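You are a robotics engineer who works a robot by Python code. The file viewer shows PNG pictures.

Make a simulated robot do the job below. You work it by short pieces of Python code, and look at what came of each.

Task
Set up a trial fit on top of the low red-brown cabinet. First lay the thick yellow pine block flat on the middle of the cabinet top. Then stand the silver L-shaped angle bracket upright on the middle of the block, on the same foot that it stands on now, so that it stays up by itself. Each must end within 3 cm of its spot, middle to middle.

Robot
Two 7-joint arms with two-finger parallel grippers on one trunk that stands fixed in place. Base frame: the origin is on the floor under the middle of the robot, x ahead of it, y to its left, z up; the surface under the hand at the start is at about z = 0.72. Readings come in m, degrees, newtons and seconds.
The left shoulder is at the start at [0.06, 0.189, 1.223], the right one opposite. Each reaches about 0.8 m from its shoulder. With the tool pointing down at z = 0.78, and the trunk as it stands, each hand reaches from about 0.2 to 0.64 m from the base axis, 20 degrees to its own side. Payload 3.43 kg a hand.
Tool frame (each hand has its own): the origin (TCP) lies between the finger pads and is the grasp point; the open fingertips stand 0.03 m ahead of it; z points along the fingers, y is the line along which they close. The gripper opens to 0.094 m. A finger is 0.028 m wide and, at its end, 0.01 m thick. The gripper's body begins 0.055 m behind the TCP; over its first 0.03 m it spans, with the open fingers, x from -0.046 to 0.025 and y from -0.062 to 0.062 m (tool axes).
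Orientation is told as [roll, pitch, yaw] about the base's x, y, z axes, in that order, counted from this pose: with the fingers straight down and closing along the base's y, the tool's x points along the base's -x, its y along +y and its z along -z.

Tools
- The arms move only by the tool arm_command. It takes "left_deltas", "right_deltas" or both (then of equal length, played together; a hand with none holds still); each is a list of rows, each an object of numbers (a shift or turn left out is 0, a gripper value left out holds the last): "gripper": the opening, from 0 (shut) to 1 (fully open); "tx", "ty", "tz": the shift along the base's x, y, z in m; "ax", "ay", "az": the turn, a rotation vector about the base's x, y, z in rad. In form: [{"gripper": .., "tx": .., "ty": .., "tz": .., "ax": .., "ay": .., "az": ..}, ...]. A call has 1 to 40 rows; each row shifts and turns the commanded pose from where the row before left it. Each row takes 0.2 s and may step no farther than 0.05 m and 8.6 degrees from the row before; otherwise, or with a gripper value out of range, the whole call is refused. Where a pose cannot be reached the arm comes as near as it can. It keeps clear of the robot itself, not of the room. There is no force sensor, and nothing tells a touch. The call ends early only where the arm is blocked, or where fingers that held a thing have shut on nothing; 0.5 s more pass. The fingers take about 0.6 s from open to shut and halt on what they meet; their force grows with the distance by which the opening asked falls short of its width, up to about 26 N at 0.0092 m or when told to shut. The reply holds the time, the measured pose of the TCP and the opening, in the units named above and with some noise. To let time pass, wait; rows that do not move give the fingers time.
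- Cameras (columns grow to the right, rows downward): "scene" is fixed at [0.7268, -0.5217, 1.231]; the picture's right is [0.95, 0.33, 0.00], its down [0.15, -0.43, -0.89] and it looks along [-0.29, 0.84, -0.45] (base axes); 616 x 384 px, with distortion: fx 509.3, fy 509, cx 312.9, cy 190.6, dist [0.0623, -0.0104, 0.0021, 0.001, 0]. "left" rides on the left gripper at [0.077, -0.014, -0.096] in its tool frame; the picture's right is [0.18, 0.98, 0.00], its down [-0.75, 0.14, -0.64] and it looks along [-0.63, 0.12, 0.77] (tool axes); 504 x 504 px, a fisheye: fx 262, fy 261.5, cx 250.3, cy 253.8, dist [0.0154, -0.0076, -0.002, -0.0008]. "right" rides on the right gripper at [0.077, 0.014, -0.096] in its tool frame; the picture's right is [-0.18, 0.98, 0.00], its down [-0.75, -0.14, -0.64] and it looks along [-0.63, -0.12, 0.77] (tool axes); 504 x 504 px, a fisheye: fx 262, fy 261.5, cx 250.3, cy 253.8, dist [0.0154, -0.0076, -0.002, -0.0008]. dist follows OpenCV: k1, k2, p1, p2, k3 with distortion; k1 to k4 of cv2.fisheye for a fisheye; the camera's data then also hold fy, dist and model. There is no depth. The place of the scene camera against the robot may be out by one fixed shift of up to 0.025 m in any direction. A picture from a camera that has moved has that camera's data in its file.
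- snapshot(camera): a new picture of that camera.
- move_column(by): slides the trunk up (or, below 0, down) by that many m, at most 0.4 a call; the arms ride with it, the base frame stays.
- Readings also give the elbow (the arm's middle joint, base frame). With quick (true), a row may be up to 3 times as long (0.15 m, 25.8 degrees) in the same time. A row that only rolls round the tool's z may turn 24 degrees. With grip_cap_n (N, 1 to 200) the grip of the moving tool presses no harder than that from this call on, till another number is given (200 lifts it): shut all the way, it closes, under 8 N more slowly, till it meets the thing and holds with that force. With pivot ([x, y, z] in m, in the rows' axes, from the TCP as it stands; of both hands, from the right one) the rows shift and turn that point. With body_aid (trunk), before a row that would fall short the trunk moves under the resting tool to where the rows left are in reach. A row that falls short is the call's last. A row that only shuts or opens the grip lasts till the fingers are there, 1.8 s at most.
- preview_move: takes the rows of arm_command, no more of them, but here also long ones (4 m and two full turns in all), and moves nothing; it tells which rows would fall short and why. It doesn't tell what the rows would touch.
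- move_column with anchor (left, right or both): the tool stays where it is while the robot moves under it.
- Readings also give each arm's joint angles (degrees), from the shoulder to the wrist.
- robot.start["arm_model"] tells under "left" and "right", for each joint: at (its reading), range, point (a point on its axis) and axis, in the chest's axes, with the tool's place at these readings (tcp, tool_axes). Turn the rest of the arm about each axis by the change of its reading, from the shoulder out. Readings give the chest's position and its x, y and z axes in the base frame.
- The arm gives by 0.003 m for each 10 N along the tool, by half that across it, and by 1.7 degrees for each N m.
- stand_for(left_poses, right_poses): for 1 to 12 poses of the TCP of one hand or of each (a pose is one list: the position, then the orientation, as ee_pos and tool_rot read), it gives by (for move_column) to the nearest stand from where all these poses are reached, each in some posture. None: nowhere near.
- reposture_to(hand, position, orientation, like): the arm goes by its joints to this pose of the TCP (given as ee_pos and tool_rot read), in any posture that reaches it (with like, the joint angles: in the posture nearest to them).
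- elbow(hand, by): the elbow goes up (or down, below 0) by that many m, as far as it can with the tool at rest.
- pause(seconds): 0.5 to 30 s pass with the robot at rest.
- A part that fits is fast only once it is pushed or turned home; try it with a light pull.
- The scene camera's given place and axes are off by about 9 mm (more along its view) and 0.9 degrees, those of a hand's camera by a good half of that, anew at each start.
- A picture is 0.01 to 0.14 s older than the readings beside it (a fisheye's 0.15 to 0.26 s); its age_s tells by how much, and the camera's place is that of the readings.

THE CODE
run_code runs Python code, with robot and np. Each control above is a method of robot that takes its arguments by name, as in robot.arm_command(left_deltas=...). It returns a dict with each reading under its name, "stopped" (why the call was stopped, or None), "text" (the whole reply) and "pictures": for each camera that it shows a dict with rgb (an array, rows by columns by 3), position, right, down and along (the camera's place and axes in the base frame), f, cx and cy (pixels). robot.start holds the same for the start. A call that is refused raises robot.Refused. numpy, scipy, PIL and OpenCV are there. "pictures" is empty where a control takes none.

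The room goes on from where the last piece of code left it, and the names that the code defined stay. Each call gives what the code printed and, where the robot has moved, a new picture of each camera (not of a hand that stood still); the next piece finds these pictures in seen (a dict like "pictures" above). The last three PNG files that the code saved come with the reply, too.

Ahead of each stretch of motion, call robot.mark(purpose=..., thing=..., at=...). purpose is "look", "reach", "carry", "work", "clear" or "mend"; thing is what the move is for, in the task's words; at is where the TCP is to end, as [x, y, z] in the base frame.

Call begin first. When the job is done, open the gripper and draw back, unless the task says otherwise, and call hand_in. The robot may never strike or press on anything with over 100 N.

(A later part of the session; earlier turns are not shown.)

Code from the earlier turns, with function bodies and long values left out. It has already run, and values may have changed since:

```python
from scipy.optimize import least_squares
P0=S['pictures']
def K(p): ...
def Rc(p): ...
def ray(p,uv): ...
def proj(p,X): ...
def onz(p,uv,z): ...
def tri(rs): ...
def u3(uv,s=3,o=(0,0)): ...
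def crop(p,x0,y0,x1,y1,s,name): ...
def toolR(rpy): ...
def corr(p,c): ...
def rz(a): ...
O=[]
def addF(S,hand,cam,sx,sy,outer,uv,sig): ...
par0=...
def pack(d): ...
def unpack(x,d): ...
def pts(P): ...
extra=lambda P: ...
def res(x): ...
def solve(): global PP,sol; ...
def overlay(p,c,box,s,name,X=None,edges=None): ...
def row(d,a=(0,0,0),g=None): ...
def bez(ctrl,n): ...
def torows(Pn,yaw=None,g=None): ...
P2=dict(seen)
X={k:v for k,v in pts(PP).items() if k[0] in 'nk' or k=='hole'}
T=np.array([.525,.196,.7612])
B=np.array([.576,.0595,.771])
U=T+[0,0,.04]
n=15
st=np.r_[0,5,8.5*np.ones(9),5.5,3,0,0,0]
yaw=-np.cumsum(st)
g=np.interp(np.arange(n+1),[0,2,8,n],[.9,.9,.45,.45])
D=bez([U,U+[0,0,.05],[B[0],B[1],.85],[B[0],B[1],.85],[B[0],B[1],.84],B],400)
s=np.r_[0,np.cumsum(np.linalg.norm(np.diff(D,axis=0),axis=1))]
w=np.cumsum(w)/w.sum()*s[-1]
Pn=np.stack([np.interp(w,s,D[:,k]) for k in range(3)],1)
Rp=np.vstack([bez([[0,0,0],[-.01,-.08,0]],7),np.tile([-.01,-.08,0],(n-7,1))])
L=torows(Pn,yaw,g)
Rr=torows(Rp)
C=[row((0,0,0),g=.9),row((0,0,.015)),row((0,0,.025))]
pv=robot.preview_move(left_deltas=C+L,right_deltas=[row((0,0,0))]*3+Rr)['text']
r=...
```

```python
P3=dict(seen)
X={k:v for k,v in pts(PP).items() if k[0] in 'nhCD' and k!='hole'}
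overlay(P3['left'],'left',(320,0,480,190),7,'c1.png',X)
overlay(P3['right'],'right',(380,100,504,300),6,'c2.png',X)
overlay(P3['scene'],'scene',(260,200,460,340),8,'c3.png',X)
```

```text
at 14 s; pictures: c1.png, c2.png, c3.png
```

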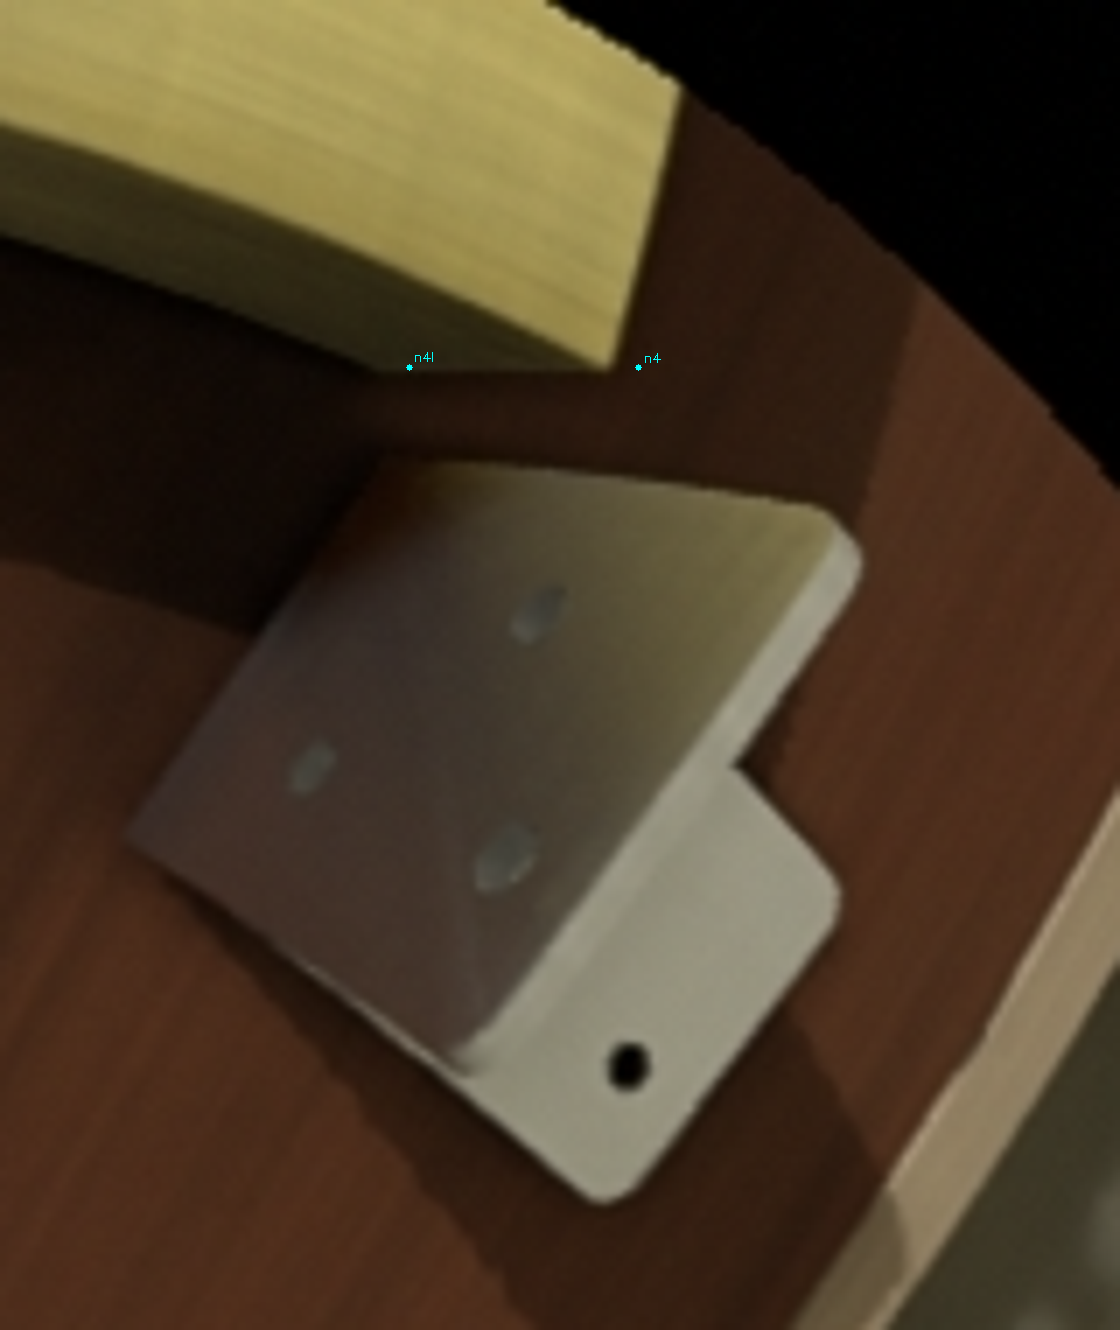

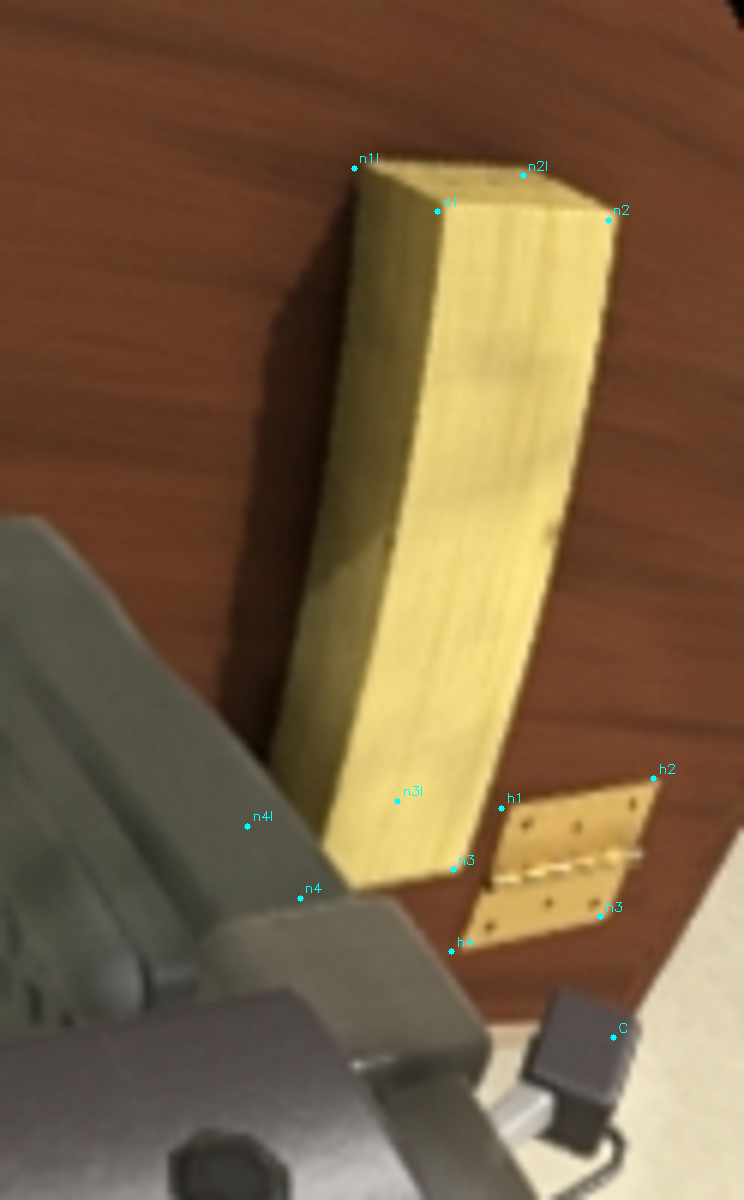

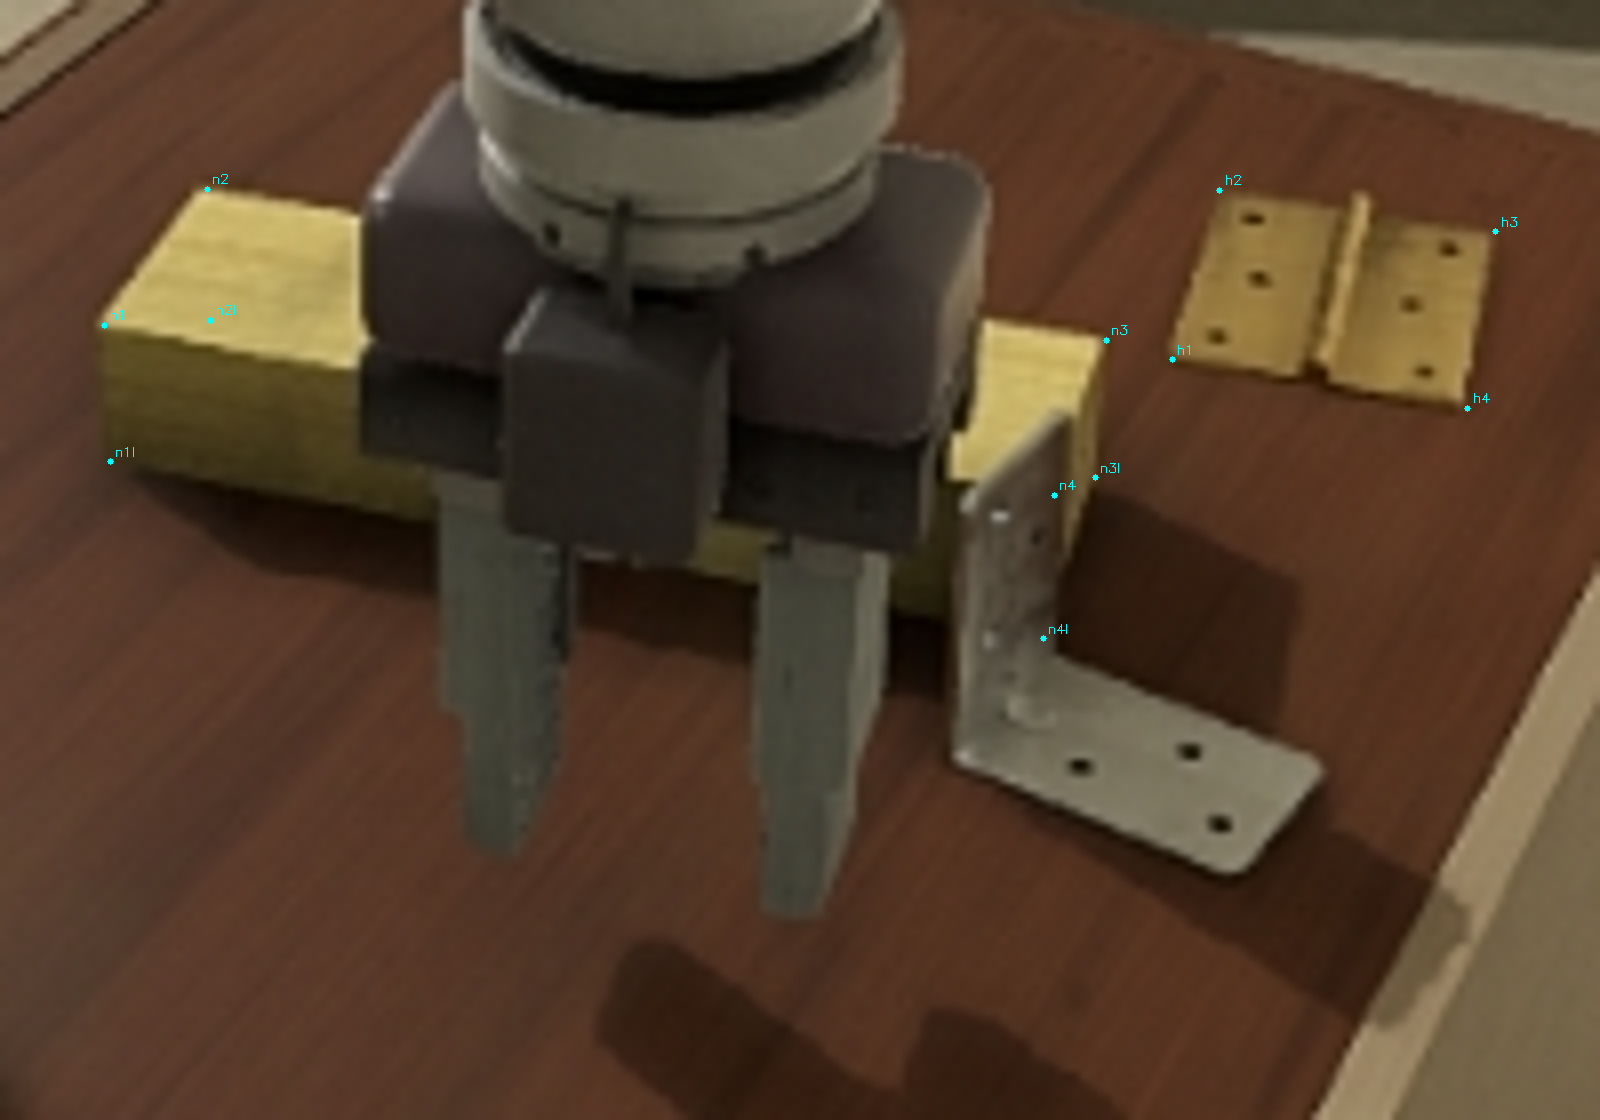

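```python
_pts=pts
par0['brk2']=np.array([.625,.13,-.25]);par0['holes']=np.array([.023,.0375,.0083])
def brkpts(P,pose,z,pre):
    x,y,a=pose;_,_,_,L,W,H,hx,hy=P['brk'];h1,h2,hy2=P['holes']
    f=lambda u,v,w=0:np.array([x,y,z])+rz(a)@[u,v,w]
    D=dict(b1=f(0,-W/2),b2=f(0,W/2),t1=f(.0015,-W/2,H),t2=f(.0015,W/2,H),f1=f(L,-W/2,.003),f2=f(L,W/2,.003),
      o3=f(hx,hy,.003),o2=f(h2,hy2,.003),o1=f(h1,hy,.003),u3=f(0,hy,hx),u2=f(0,hy2,h2),u1=f(0,hy,h1))
    return {pre+k:v for k,v in D.items()}
def pts(P):
    X=_pts(P);z=P['cab'][2]
    X.update(brkpts(P,P['brk'][:3],z,'k'));X.update(brkpts(P,P['brk2'],z,'m'))
    if 'brk3' in P: X.update(brkpts(P,P['brk3'][:3],P['brk3'][3],'q'))
    return X
for n,uv in dict(mb1=(124,838),mb2=(388,454),mo3=(629,1067),mu1=(311,769),mu2=(538,614),mu3=(504,858),mf1=(612,1222),mf2=(855,895),mt2=(868,520),n4=(611,371),n4l=(380,373)).items(): O.append((P3['left'],'left',n,u3(uv,7,(320,0)),1.5))
for n,uv in dict(mb1=(953,765),mo1=(1080,766),mo2=(1189,750),mo3=(1219,823),mt1=(964,495),mt2=(1068,402),n1=(102,323),n2=(205,188),n3=(1104,337)).items(): O.append((P3['scene'],'scene',n,u3(uv,8,(260,200)),.6))
for n,uv in dict(ko1=(430,677),ko2=(583,615)).items(): O.append((P0['scene'],'scene',n,u3(uv,12,(320,265)),0.6))
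for n,uv in dict(ku1=(430,350),ku2=(497,520),ku3=(238,622),ko3=(716,617),ko2=(822,541)).items(): O.append((P2['left'],'left',n,u3(uv,10,(0,225)),1.2))
for n,uv in dict(n1=(444,204),n2=(618,213),n3=(463,868),n1l=(360,161)).items(): O.append((P3['right'],'right',n,u3(uv,6,(380,100)),1.))
solve()
x,y,a=PP['brk2'];print('leg centre',np.array([x,y,0])+rz(a)@[.0015,0,0],np.degrees(a))
# hand-camera only estimate, relative to the present reading
def fitone(p,c,ob,pose0,z):
    q=corr(p,PP[c])
    f=lambda v:np.concatenate([proj(q,brkpts(PP,v,z,'m')[n])[0]-uv for n,uv in ob])
    s=least_squares(f,pose0);return s.x,np.degrees(s.x[2]),np.abs(s.fun).max()
for c in('left','scene'):
    print(c,fitone(P3[c],c,[(o[2],o[3]) for o in O if o[0] is P3[c] and o[2][0]=='m'],PP['brk2'],PP['cab'][2]))
sn=robot.snapshot(camera='scene');print(sn['text'])
print(np.abs(sn['pictures']['scene']['rgb'][245:315,375:430].astype(float)-P3['scene']['rgb'][245:315,375:430]).mean())
```

```text
scene [-0.0013  0.0135  0.0357  0.0113  0.0108  0.0082] +- [0.0019 0.0015 0.0019 0.0016 0.0022 0.0016]
left [ 0.0002 -0.0009  0.0014 -0.0023  0.0064  0.0059] +- [0.0006 0.0008 0.001  0.0015 0.0018 0.0022]
right [ 0.0015  0.0048  0.0079 -0.0044 -0.0035  0.008 ] +- [0.0008 0.0009 0.0011 0.002  0.0024 0.0018]
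cab [ 0.5203  0.1972  0.7202 -0.1906  0.4143  0.4919  0.017 ] +- [0.0007 0.0007 0.0013 0.0024 0.0013 0.0012 0.0007]
blk [0.4313 0.2656 0.0022 0.1983 0.0593 0.0339] +- [0.0005 0.0006 0.0038 0.0006 0.0006 0.0005]
hin [0.6634 0.3115 0.0127 0.0625 0.0774] +- [0.0009 0.001  0.0096 0.0009 0.0011]
brk [ 0.5746  0.0592  0.0032  0.0598  0.0397  0.0595  0.0508 -0.0082] +- [0.0007 0.0006 0.0091 0.0006 0.0005 0.0005 0.0006 0.0005]
fin [0.0141 0.0298] +- [0.0003 0.001 ]
blk2 [ 0.5243  0.196  -0.0079] +- [0.0006 0.0008 0.0057]
brk2 [ 0.6193  0.1398 -0.3038] +- [0.0007 0.0006 0.0097]
holes [0.0226 0.037  0.008 ] +- [0.0006 0.0006 0.0006]
rms 0.8038407601060351
29 right b1l [-2.2263 -0.7897]
45 scene kb1 [-2.1881  0.6488]
85 right kt1 [-0.2772  2.1728]
97 scene mb1 [-2.3867 -0.1942]
119 right [ 0.4128 -0.021   1.0483] [-2.292  -0.8074]
122 left [0.3487 0.3397 1.0215] [-2.0122 -0.1912]
123 left [0.3487 0.3397 1.0215] [-2.4416  0.9435]
128 scene [ 0.4128 -0.021   1.0483] [-2.1    0.474]
129 scene [ 0.4128 -0.021   1.0483] [-2.9537  0.7474]
134 right [0.4315 0.262  0.7628] [4.0453 2.1177]
135 right [0.4315 0.262  0.7628] [2.2528 0.4628]
leg centre [0.6208 0.1394 0.    ] -17.40690088604783
left (array([ 0.6192,  0.1398, -0.303 ]), np.float64(-17.35849402427518), np.float64(1.391278197939613))
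scene (array([ 0.6197,  0.1402, -0.3117]), np.float64(-17.859494661788524), np.float64(1.232845652139133))
taken
0.7943722943722944
at 14 s; pictures: none, as the robot has not moved
```

```python
a=np.radians(-17.5)
B2=np.array([.6208,.1394,.777])+rz(a)@[0,-.003,0]
H2=B2+[0,0,.05]
p=np.array([.576,.0595,.771])
n=8
Pn=bez([p,p+[0,0,.06],[p[0]+.01,p[1]+.02,.835],H2+[0,0,.015],H2],n)
yaw=np.interp(np.arange(n+1),[0,1,7,8],[0,0,-17.5,-17.5]);g=np.interp(np.arange(n+1),[0,2,5,8],[.45,.45,.31,.31])
print(np.c_[Pn,yaw,g])
L=torows(Pn,yaw,g)
pv=robot.preview_move(left_deltas=L+[row((0,0,-.05))])['text'];print(pv)
if pv.startswith('every row'):
    robot.mark(purpose='mend',thing='silver L-shaped angle bracket',at=B2.tolist())
    r4=robot.arm_command(left_deltas=L);print(r4['text'])
```

```text
[[  0.576    0.0595   0.771    0.       0.45  ]
 [  0.5761   0.0596   0.779    0.       0.45  ]
 [  0.5768   0.0611   0.7938  -2.9167   0.45  ]
 [  0.5802   0.0673   0.8128  -5.8333   0.4033]
 [  0.5887   0.0826   0.8276  -8.75     0.3567]
 [  0.5997   0.1019   0.834  -11.6667   0.31  ]
 [  0.6099   0.1195   0.8351 -14.5833   0.31  ]
 [  0.6173   0.1322   0.8325 -17.5      0.31  ]
 [  0.6199   0.1365   0.827  -17.5      0.31  ]]
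every row is in reach
time: 15.7
left_ee_pos: [0.6188, 0.1344, 0.8269]
left_tool_rot: [0.1, 0.1, -107.4]
left_gripper_width: 0.029
left_joint angles: [-5.6, 78.5, -3.0, 49.5, -0.1, 54.8, -101.8]
left_elbow: [0.3764, 0.1594, 1.1607]
right_ee_pos: [0.4006, -0.1027, 0.9515]
right_tool_rot: [-0.2, 0.0, 0.0]
right_gripper_width: 0.094
right_joint angles: [-14.3, 13.5, 31.1, 102.3, -0.1, 33.1, 14.4]
right_elbow: [0.2283, -0.1461, 1.3659]
left joints allow a turn about the tool's z of: [70.0, -270.0]
trunk travel left (down, up): [-0.695, 0.295]
chest position: [0.0018, 0.0002, 1.1222]
chest axes: [[1.0, 0.0, -0.0023], [0.0, 1.0, 0.0], [0.0023, 0.0, 1.0]]
at 16 s; pictures: scene, left
```

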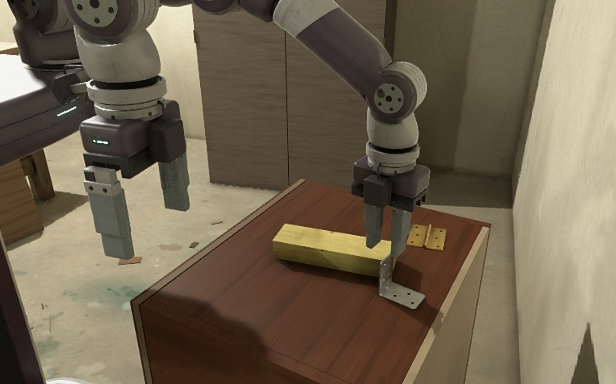

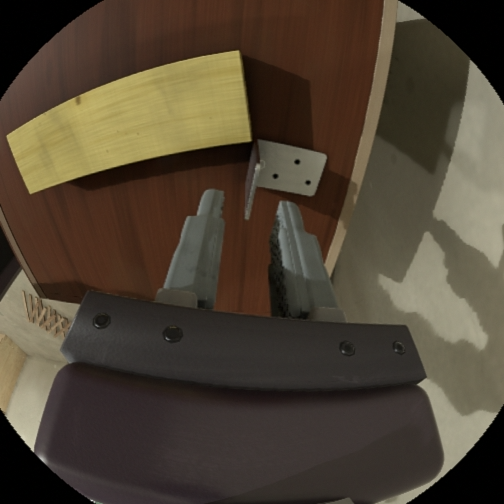

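```python
P4=dict(seen)
X={k:v for k,v in pts(PP).items() if k[0] in 'nm' and k[1]!='u'}
t=np.array(r4['left_ee_pos']);R=toolR(r4['left_tool_rot'])
for sx in(1,-1):
    for sy in(1,-1): X[f'F{sx}{sy}']=t+R@[sx*.014,sy*.0145,.03]
overlay(P4['left'],'left',(190,120,340,260),8,'c1.png',X)
overlay(P4['scene'],'scene',(340,200,440,320),8,'c2.png',X)
print(P4['left']['position'],t+R@[.077,-.014,-.096])
```

```text
[0.628  0.2119 0.9233] [0.6283 0.212  0.923 ]
at 16 s; pictures: c1.png, c2.png
```

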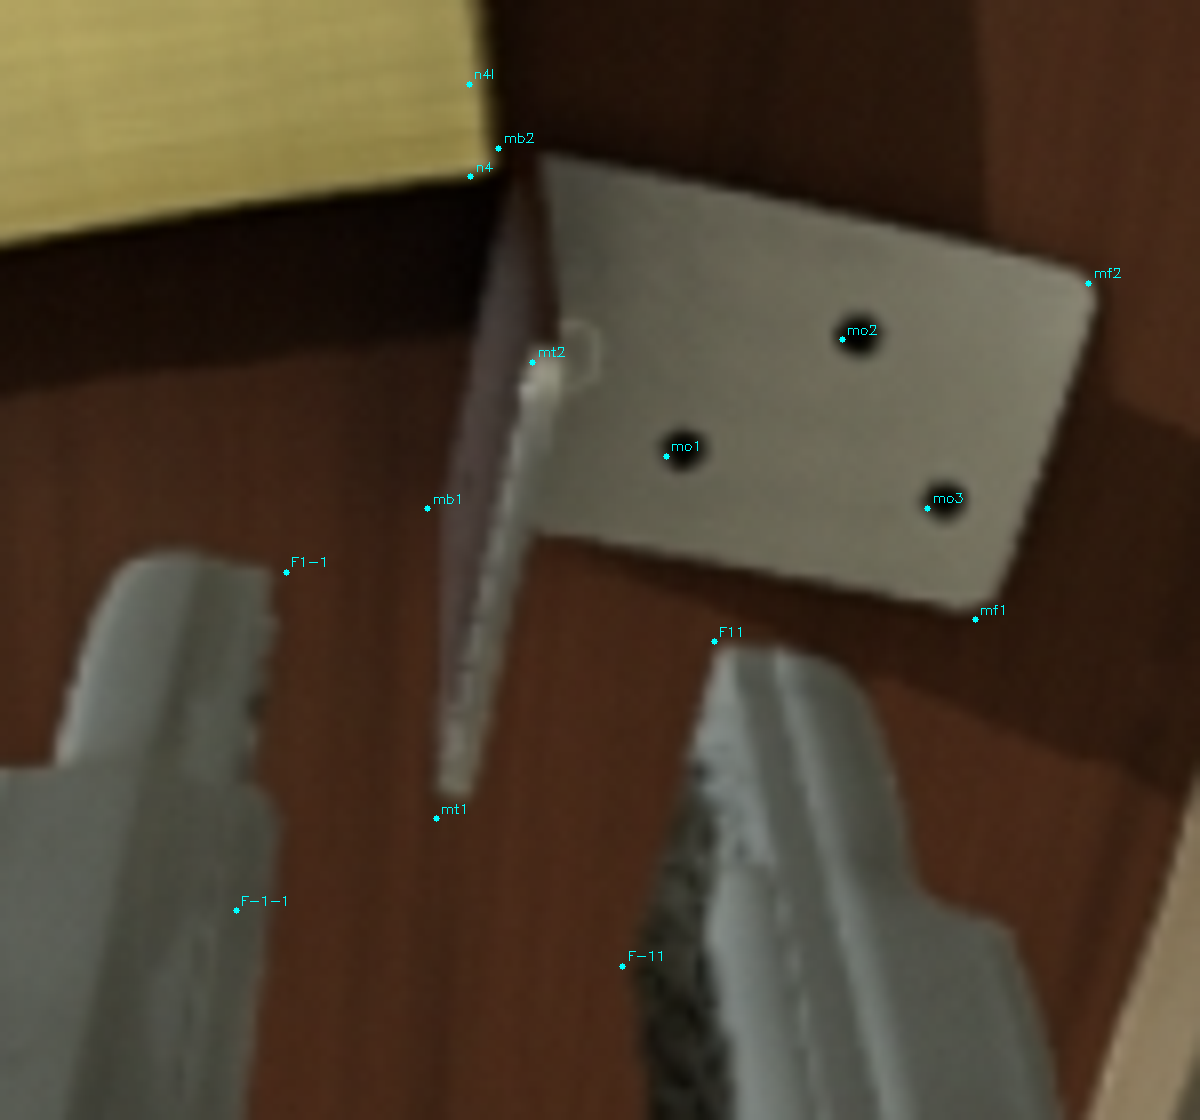

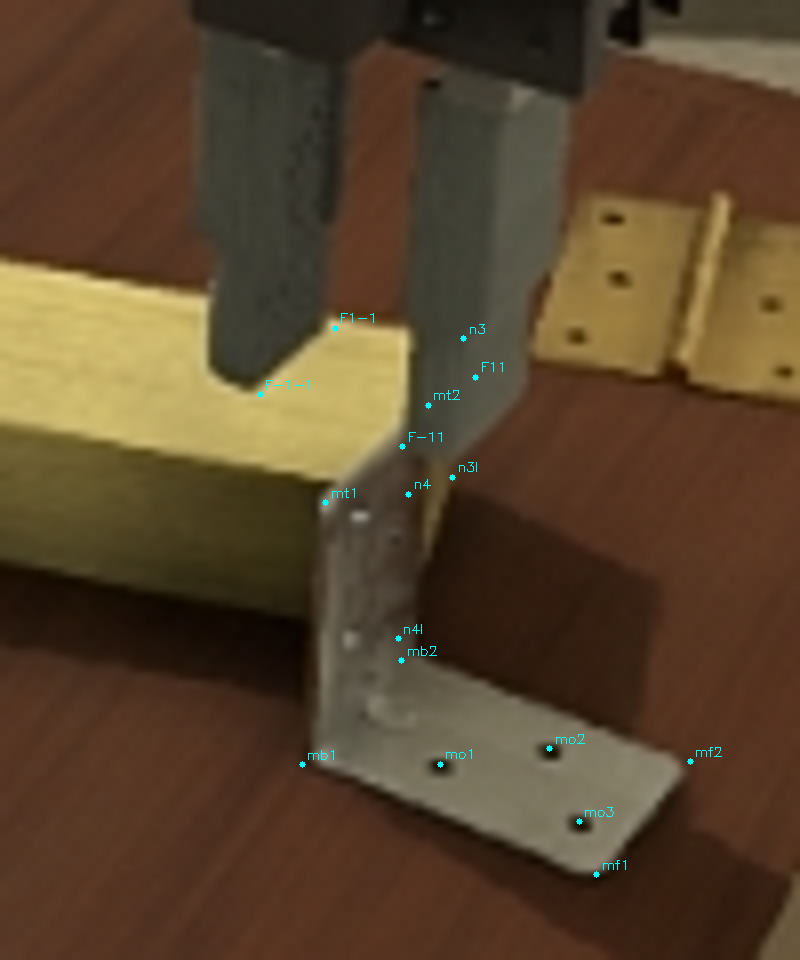

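```python
p=np.array(r4['left_ee_pos']);B2=np.array([.6208,.1362,.777])
robot.mark(purpose='reach',thing='silver L-shaped angle bracket',at=B2.tolist())
Pn=bez([p,B2+[0,0,.03],B2],4)
r5=robot.arm_command(left_deltas=torows(Pn)+[row((0,0,0),g=.15),row((0,0,0),g=0)]);print(r5['text'])
P5={c:robot.snapshot(camera=c)['pictures'][c] for c in('left','scene')}
X={k:v for k,v in pts(PP).items() if k[0] in 'nm' and k[1]!='u'}
overlay(P5['left'],'left',(190,160,400,340),5,'c1.png',X)
overlay(P5['scene'],'scene',(340,200,440,320),8,'c2.png',X)
```

```text
time: 18.1
left_ee_pos: [0.6209, 0.1358, 0.7764]
left_tool_rot: [0.0, 0.1, -107.4]
left_gripper_width: 0.0063
left_joint angles: [-5.5, 87.8, -3.8, 41.1, -0.1, 54.8, -101.9]
left_elbow: [0.3776, 0.1601, 1.1086]
right_ee_pos: [0.4007, -0.1026, 0.9511]
right_tool_rot: [-0.2, 0.0, 0.0]
right_gripper_width: 0.094
right_joint angles: [-14.3, 13.6, 31.1, 102.3, -0.1, 33.0, 14.4]
right_elbow: [0.2283, -0.1461, 1.3659]
left joints allow a turn about the tool's z of: [70.0, -270.0]
trunk travel left (down, up): [-0.694, 0.296]
chest position: [0.0019, 0.0003, 1.1224]
chest axes: [[1.0, 0.0, -0.0024], [0.0, 1.0, -0.0001], [0.0024, 0.0001, 1.0]]
at 18 s; pictures: scene, left, c1.png, c2.png
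```

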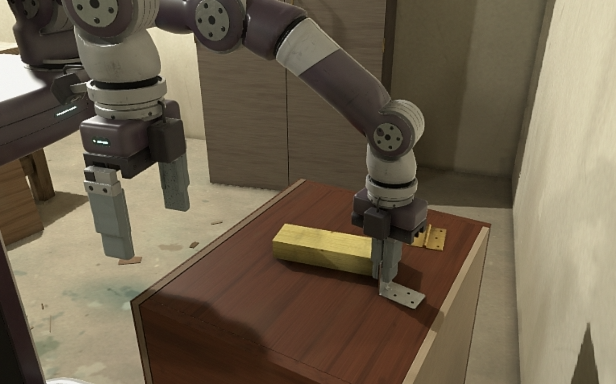

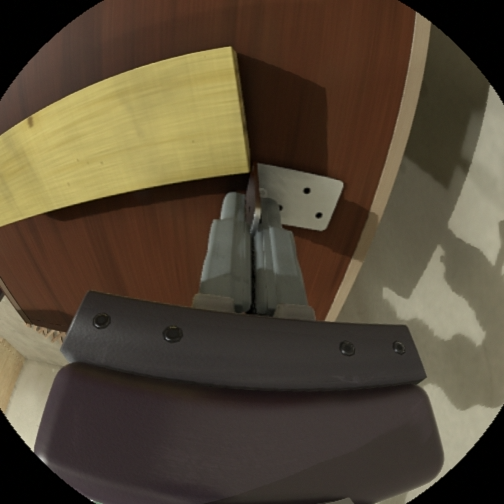

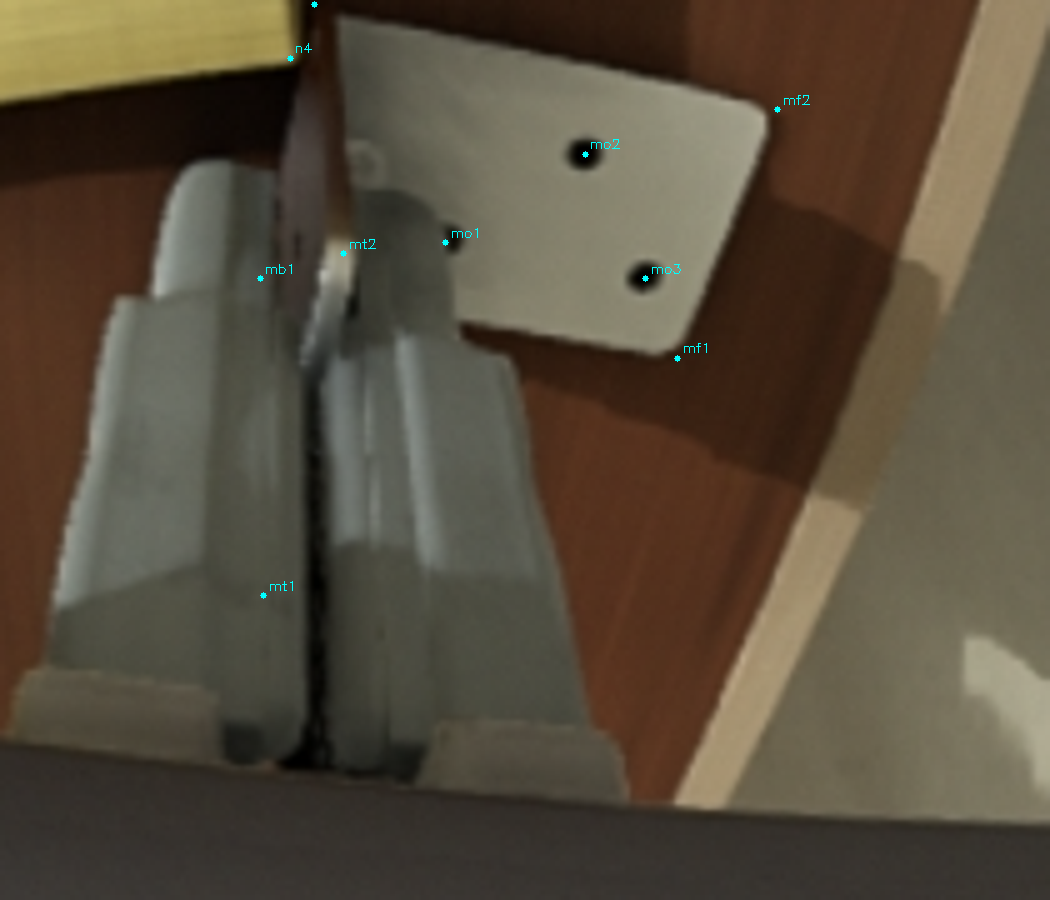

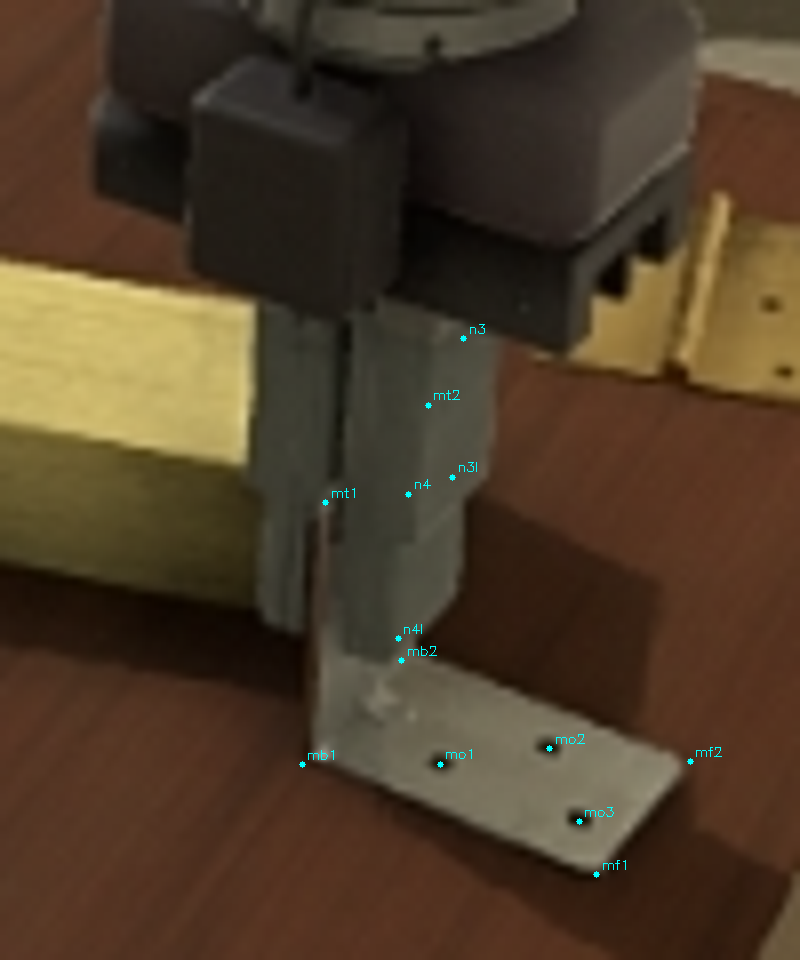

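```python
def avg(c,n=6):
    ps=[robot.snapshot(camera=c)['pictures'][c] for _ in range(n)]
    q=dict(ps[-1]);q['rgb']=np.mean([p['rgb'] for p in ps],0).round().astype(np.uint8)
    for k in('position','right','down','along'): q[k]=np.mean([p[k] for p in ps],0)
    return q
def bright(p,gm=.65):
    q=dict(p);q['rgb']=(255*(p['rgb']/255.)**gm).astype(np.uint8);return q
P5={c:avg(c) for c in('left','scene')}
crop(bright(P5['left']),200,155,310,325,8,'c1.png')
crop(bright(P5['scene']),360,225,430,315,14,'c2.png')
crop(bright(P4['left']),170,175,330,325,8,'c3.png')
```

```text
at 18 s; pictures: c1.png, c2.png, c3.png
```

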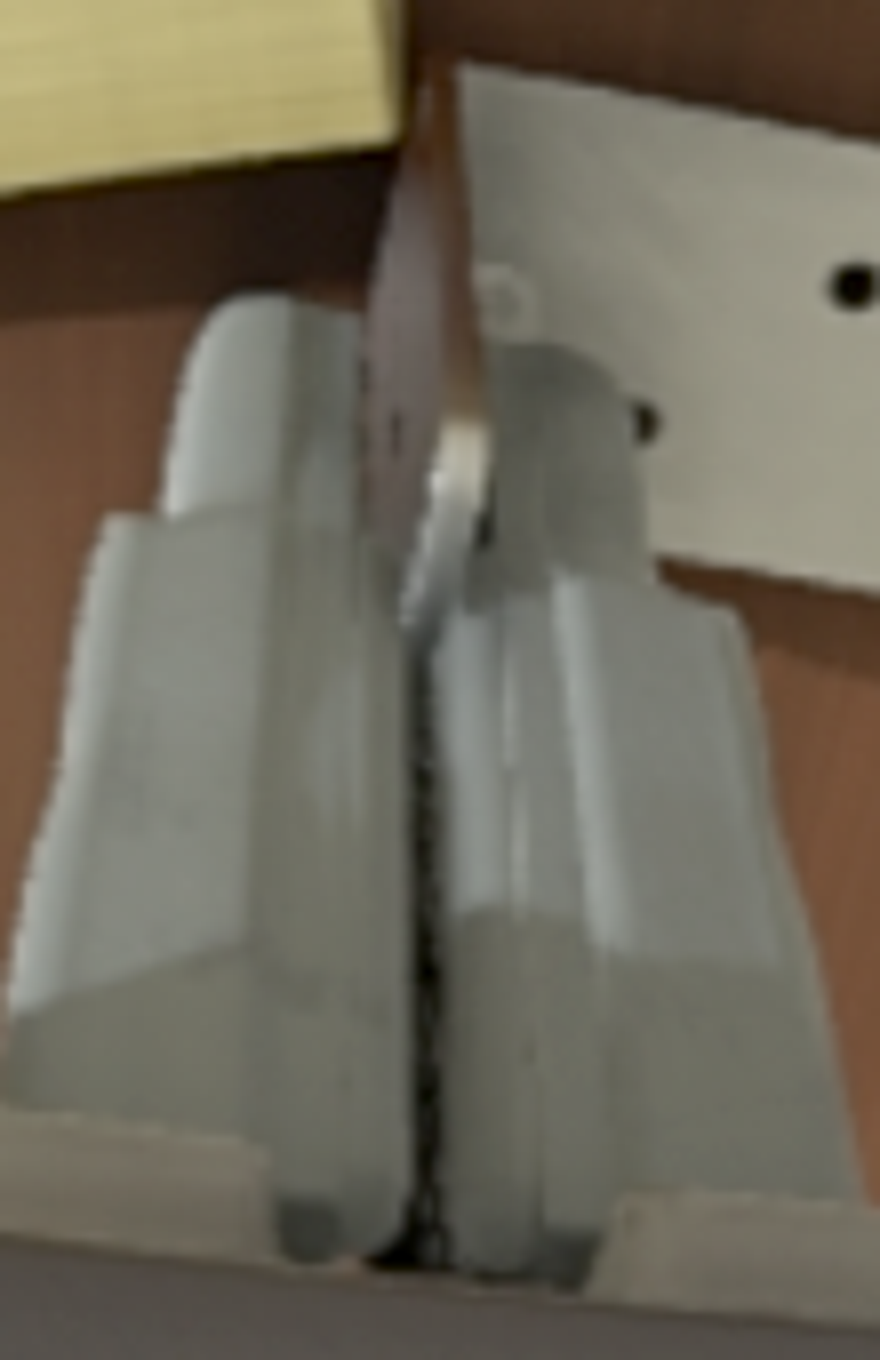

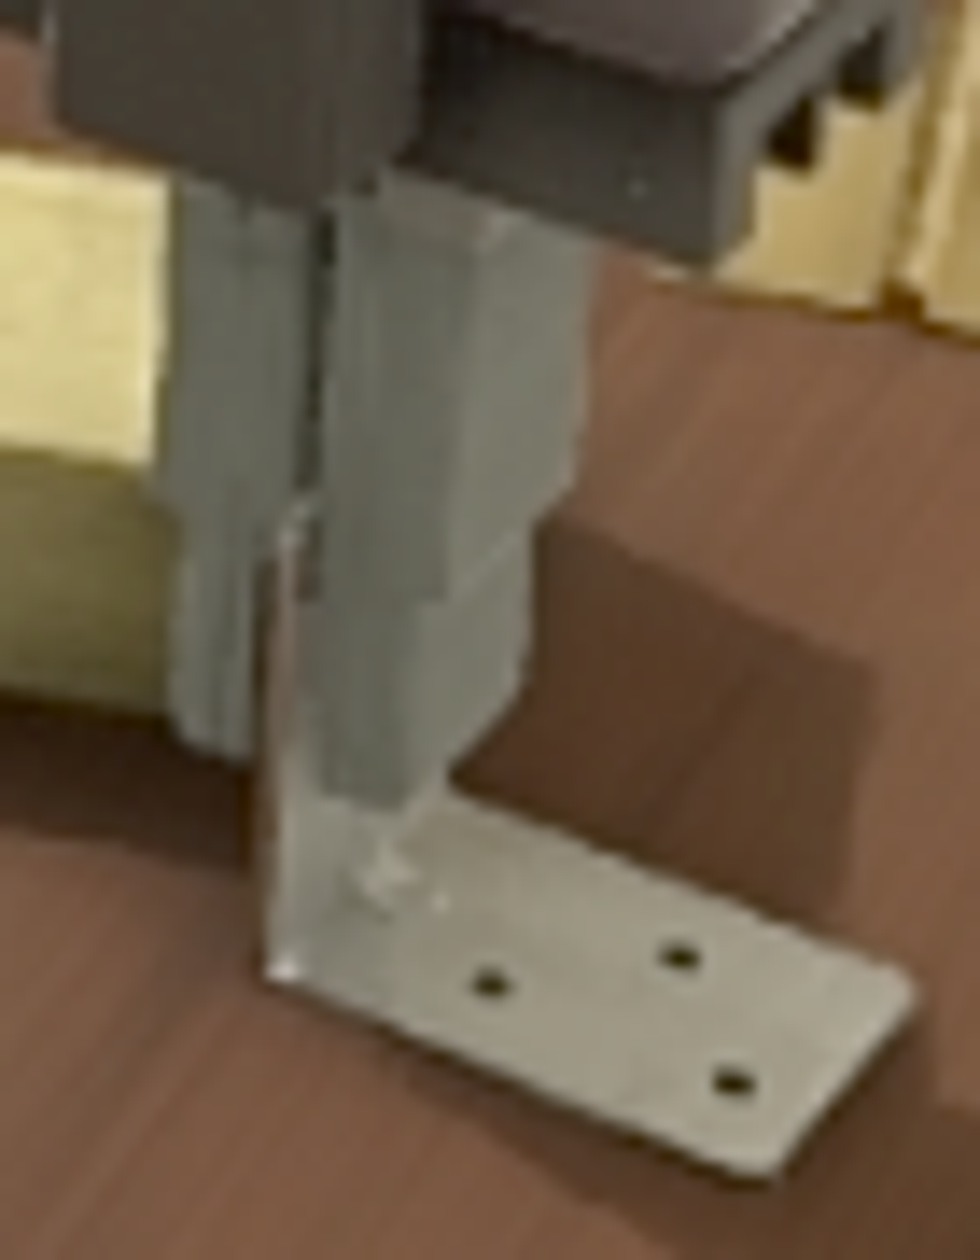

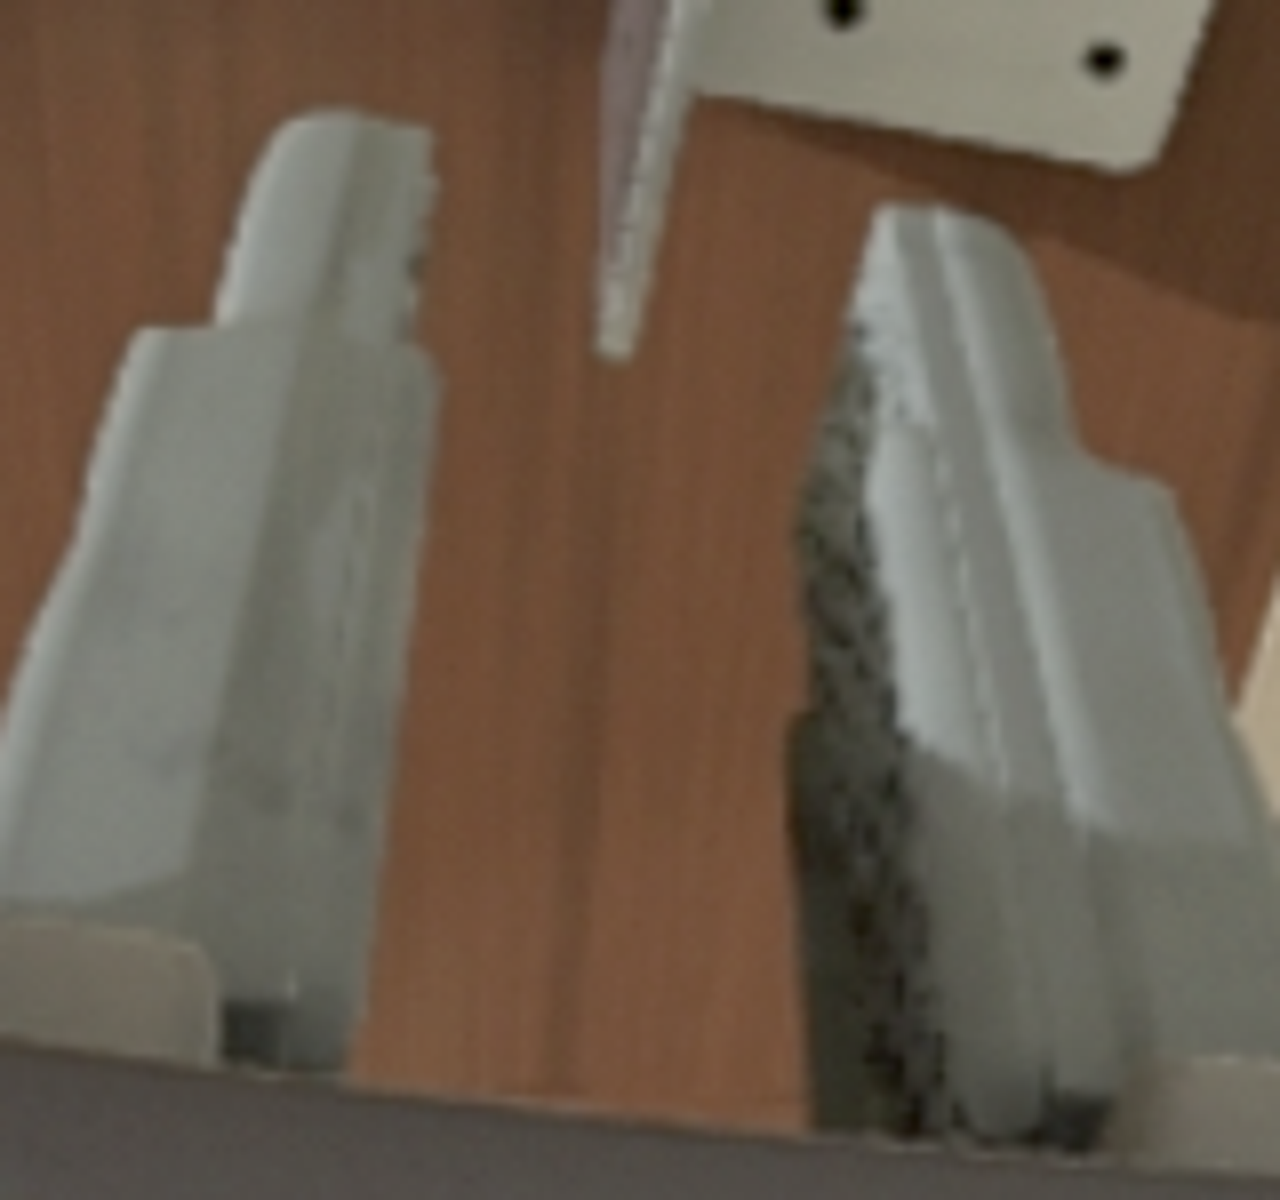

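```python
p=np.array(r5['left_ee_pos']);E=np.array([.501,.193,.8103])
robot.mark(purpose='carry',thing='silver L-shaped angle bracket',at=E.tolist())
n=13
Pn=bez([p,p+[0,0,.06],p+[0,0,.075],p+[0,0,.08],E+[0,0,.045],E+[0,0,.03],E+[0,0,.006]],n)
yaw=np.interp(np.arange(n+1),[0,4,10,n],[0,0,17.2,17.2]);print(np.c_[Pn,yaw])
r6=robot.arm_command(left_deltas=torows(Pn,yaw));print(r6['text'])
P6={c:avg(c,4) for c in('left','scene','right')}
crop(bright(P6['left']),180,130,380,325,5,'c1.png')
crop(bright(P6['scene']),265,180,405,290,9,'c2.png')
crop(bright(P6['right']),410,120,504,260,8,'c3.png')
```

```text
[[ 0.6209  0.1358  0.7764  0.    ]
 [ 0.6209  0.1358  0.7826  0.    ]
 [ 0.6209  0.1358  0.7933  0.    ]
 [ 0.6207  0.1359  0.8079  0.    ]
 [ 0.619   0.1367  0.8258  0.    ]
 [ 0.6087  0.1416  0.8422  2.8667]
 [ 0.5897  0.1507  0.8487  5.7333]
 [ 0.5693  0.1604  0.85    8.6   ]
 [ 0.5493  0.17    0.8488 11.4667]
 [ 0.5309  0.1787  0.8457 14.3333]
 [ 0.5154  0.1861  0.8405 17.2   ]
 [ 0.5047  0.1913  0.8323 17.2   ]
 [ 0.5012  0.1929  0.8225 17.2   ]
 [ 0.501   0.193   0.8163 17.2   ]]
time: 21.1
left_ee_pos: [0.5, 0.1949, 0.8161]
left_tool_rot: [0.0, 0.2, -90.4]
left_gripper_width: 0.0063
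left_joint angles: [0.5, 52.4, 14.6, 86.3, -0.8, 26.5, -90.1]
left_elbow: [0.3474, 0.1923, 1.2511]
right_ee_pos: [0.4008, -0.1024, 0.951]
right_tool_rot: [-0.2, 0.0, 0.0]
right_gripper_width: 0.094
right_joint angles: [-14.3, 13.7, 31.1, 102.2, -0.1, 33.0, 14.4]
right_elbow: [0.2272, -0.1481, 1.3671]
left joints allow a turn about the tool's z of: [80.0, -260.0]
trunk travel left (down, up): [-0.694, 0.296]
chest position: [0.0017, 0.0005, 1.1224]
chest axes: [[1.0, 0.0, -0.0022], [0.0, 1.0, -0.0003], [0.0022, 0.0003, 1.0]]
at 21 s; pictures: scene, left, c1.png, c2.png, c3.png
```

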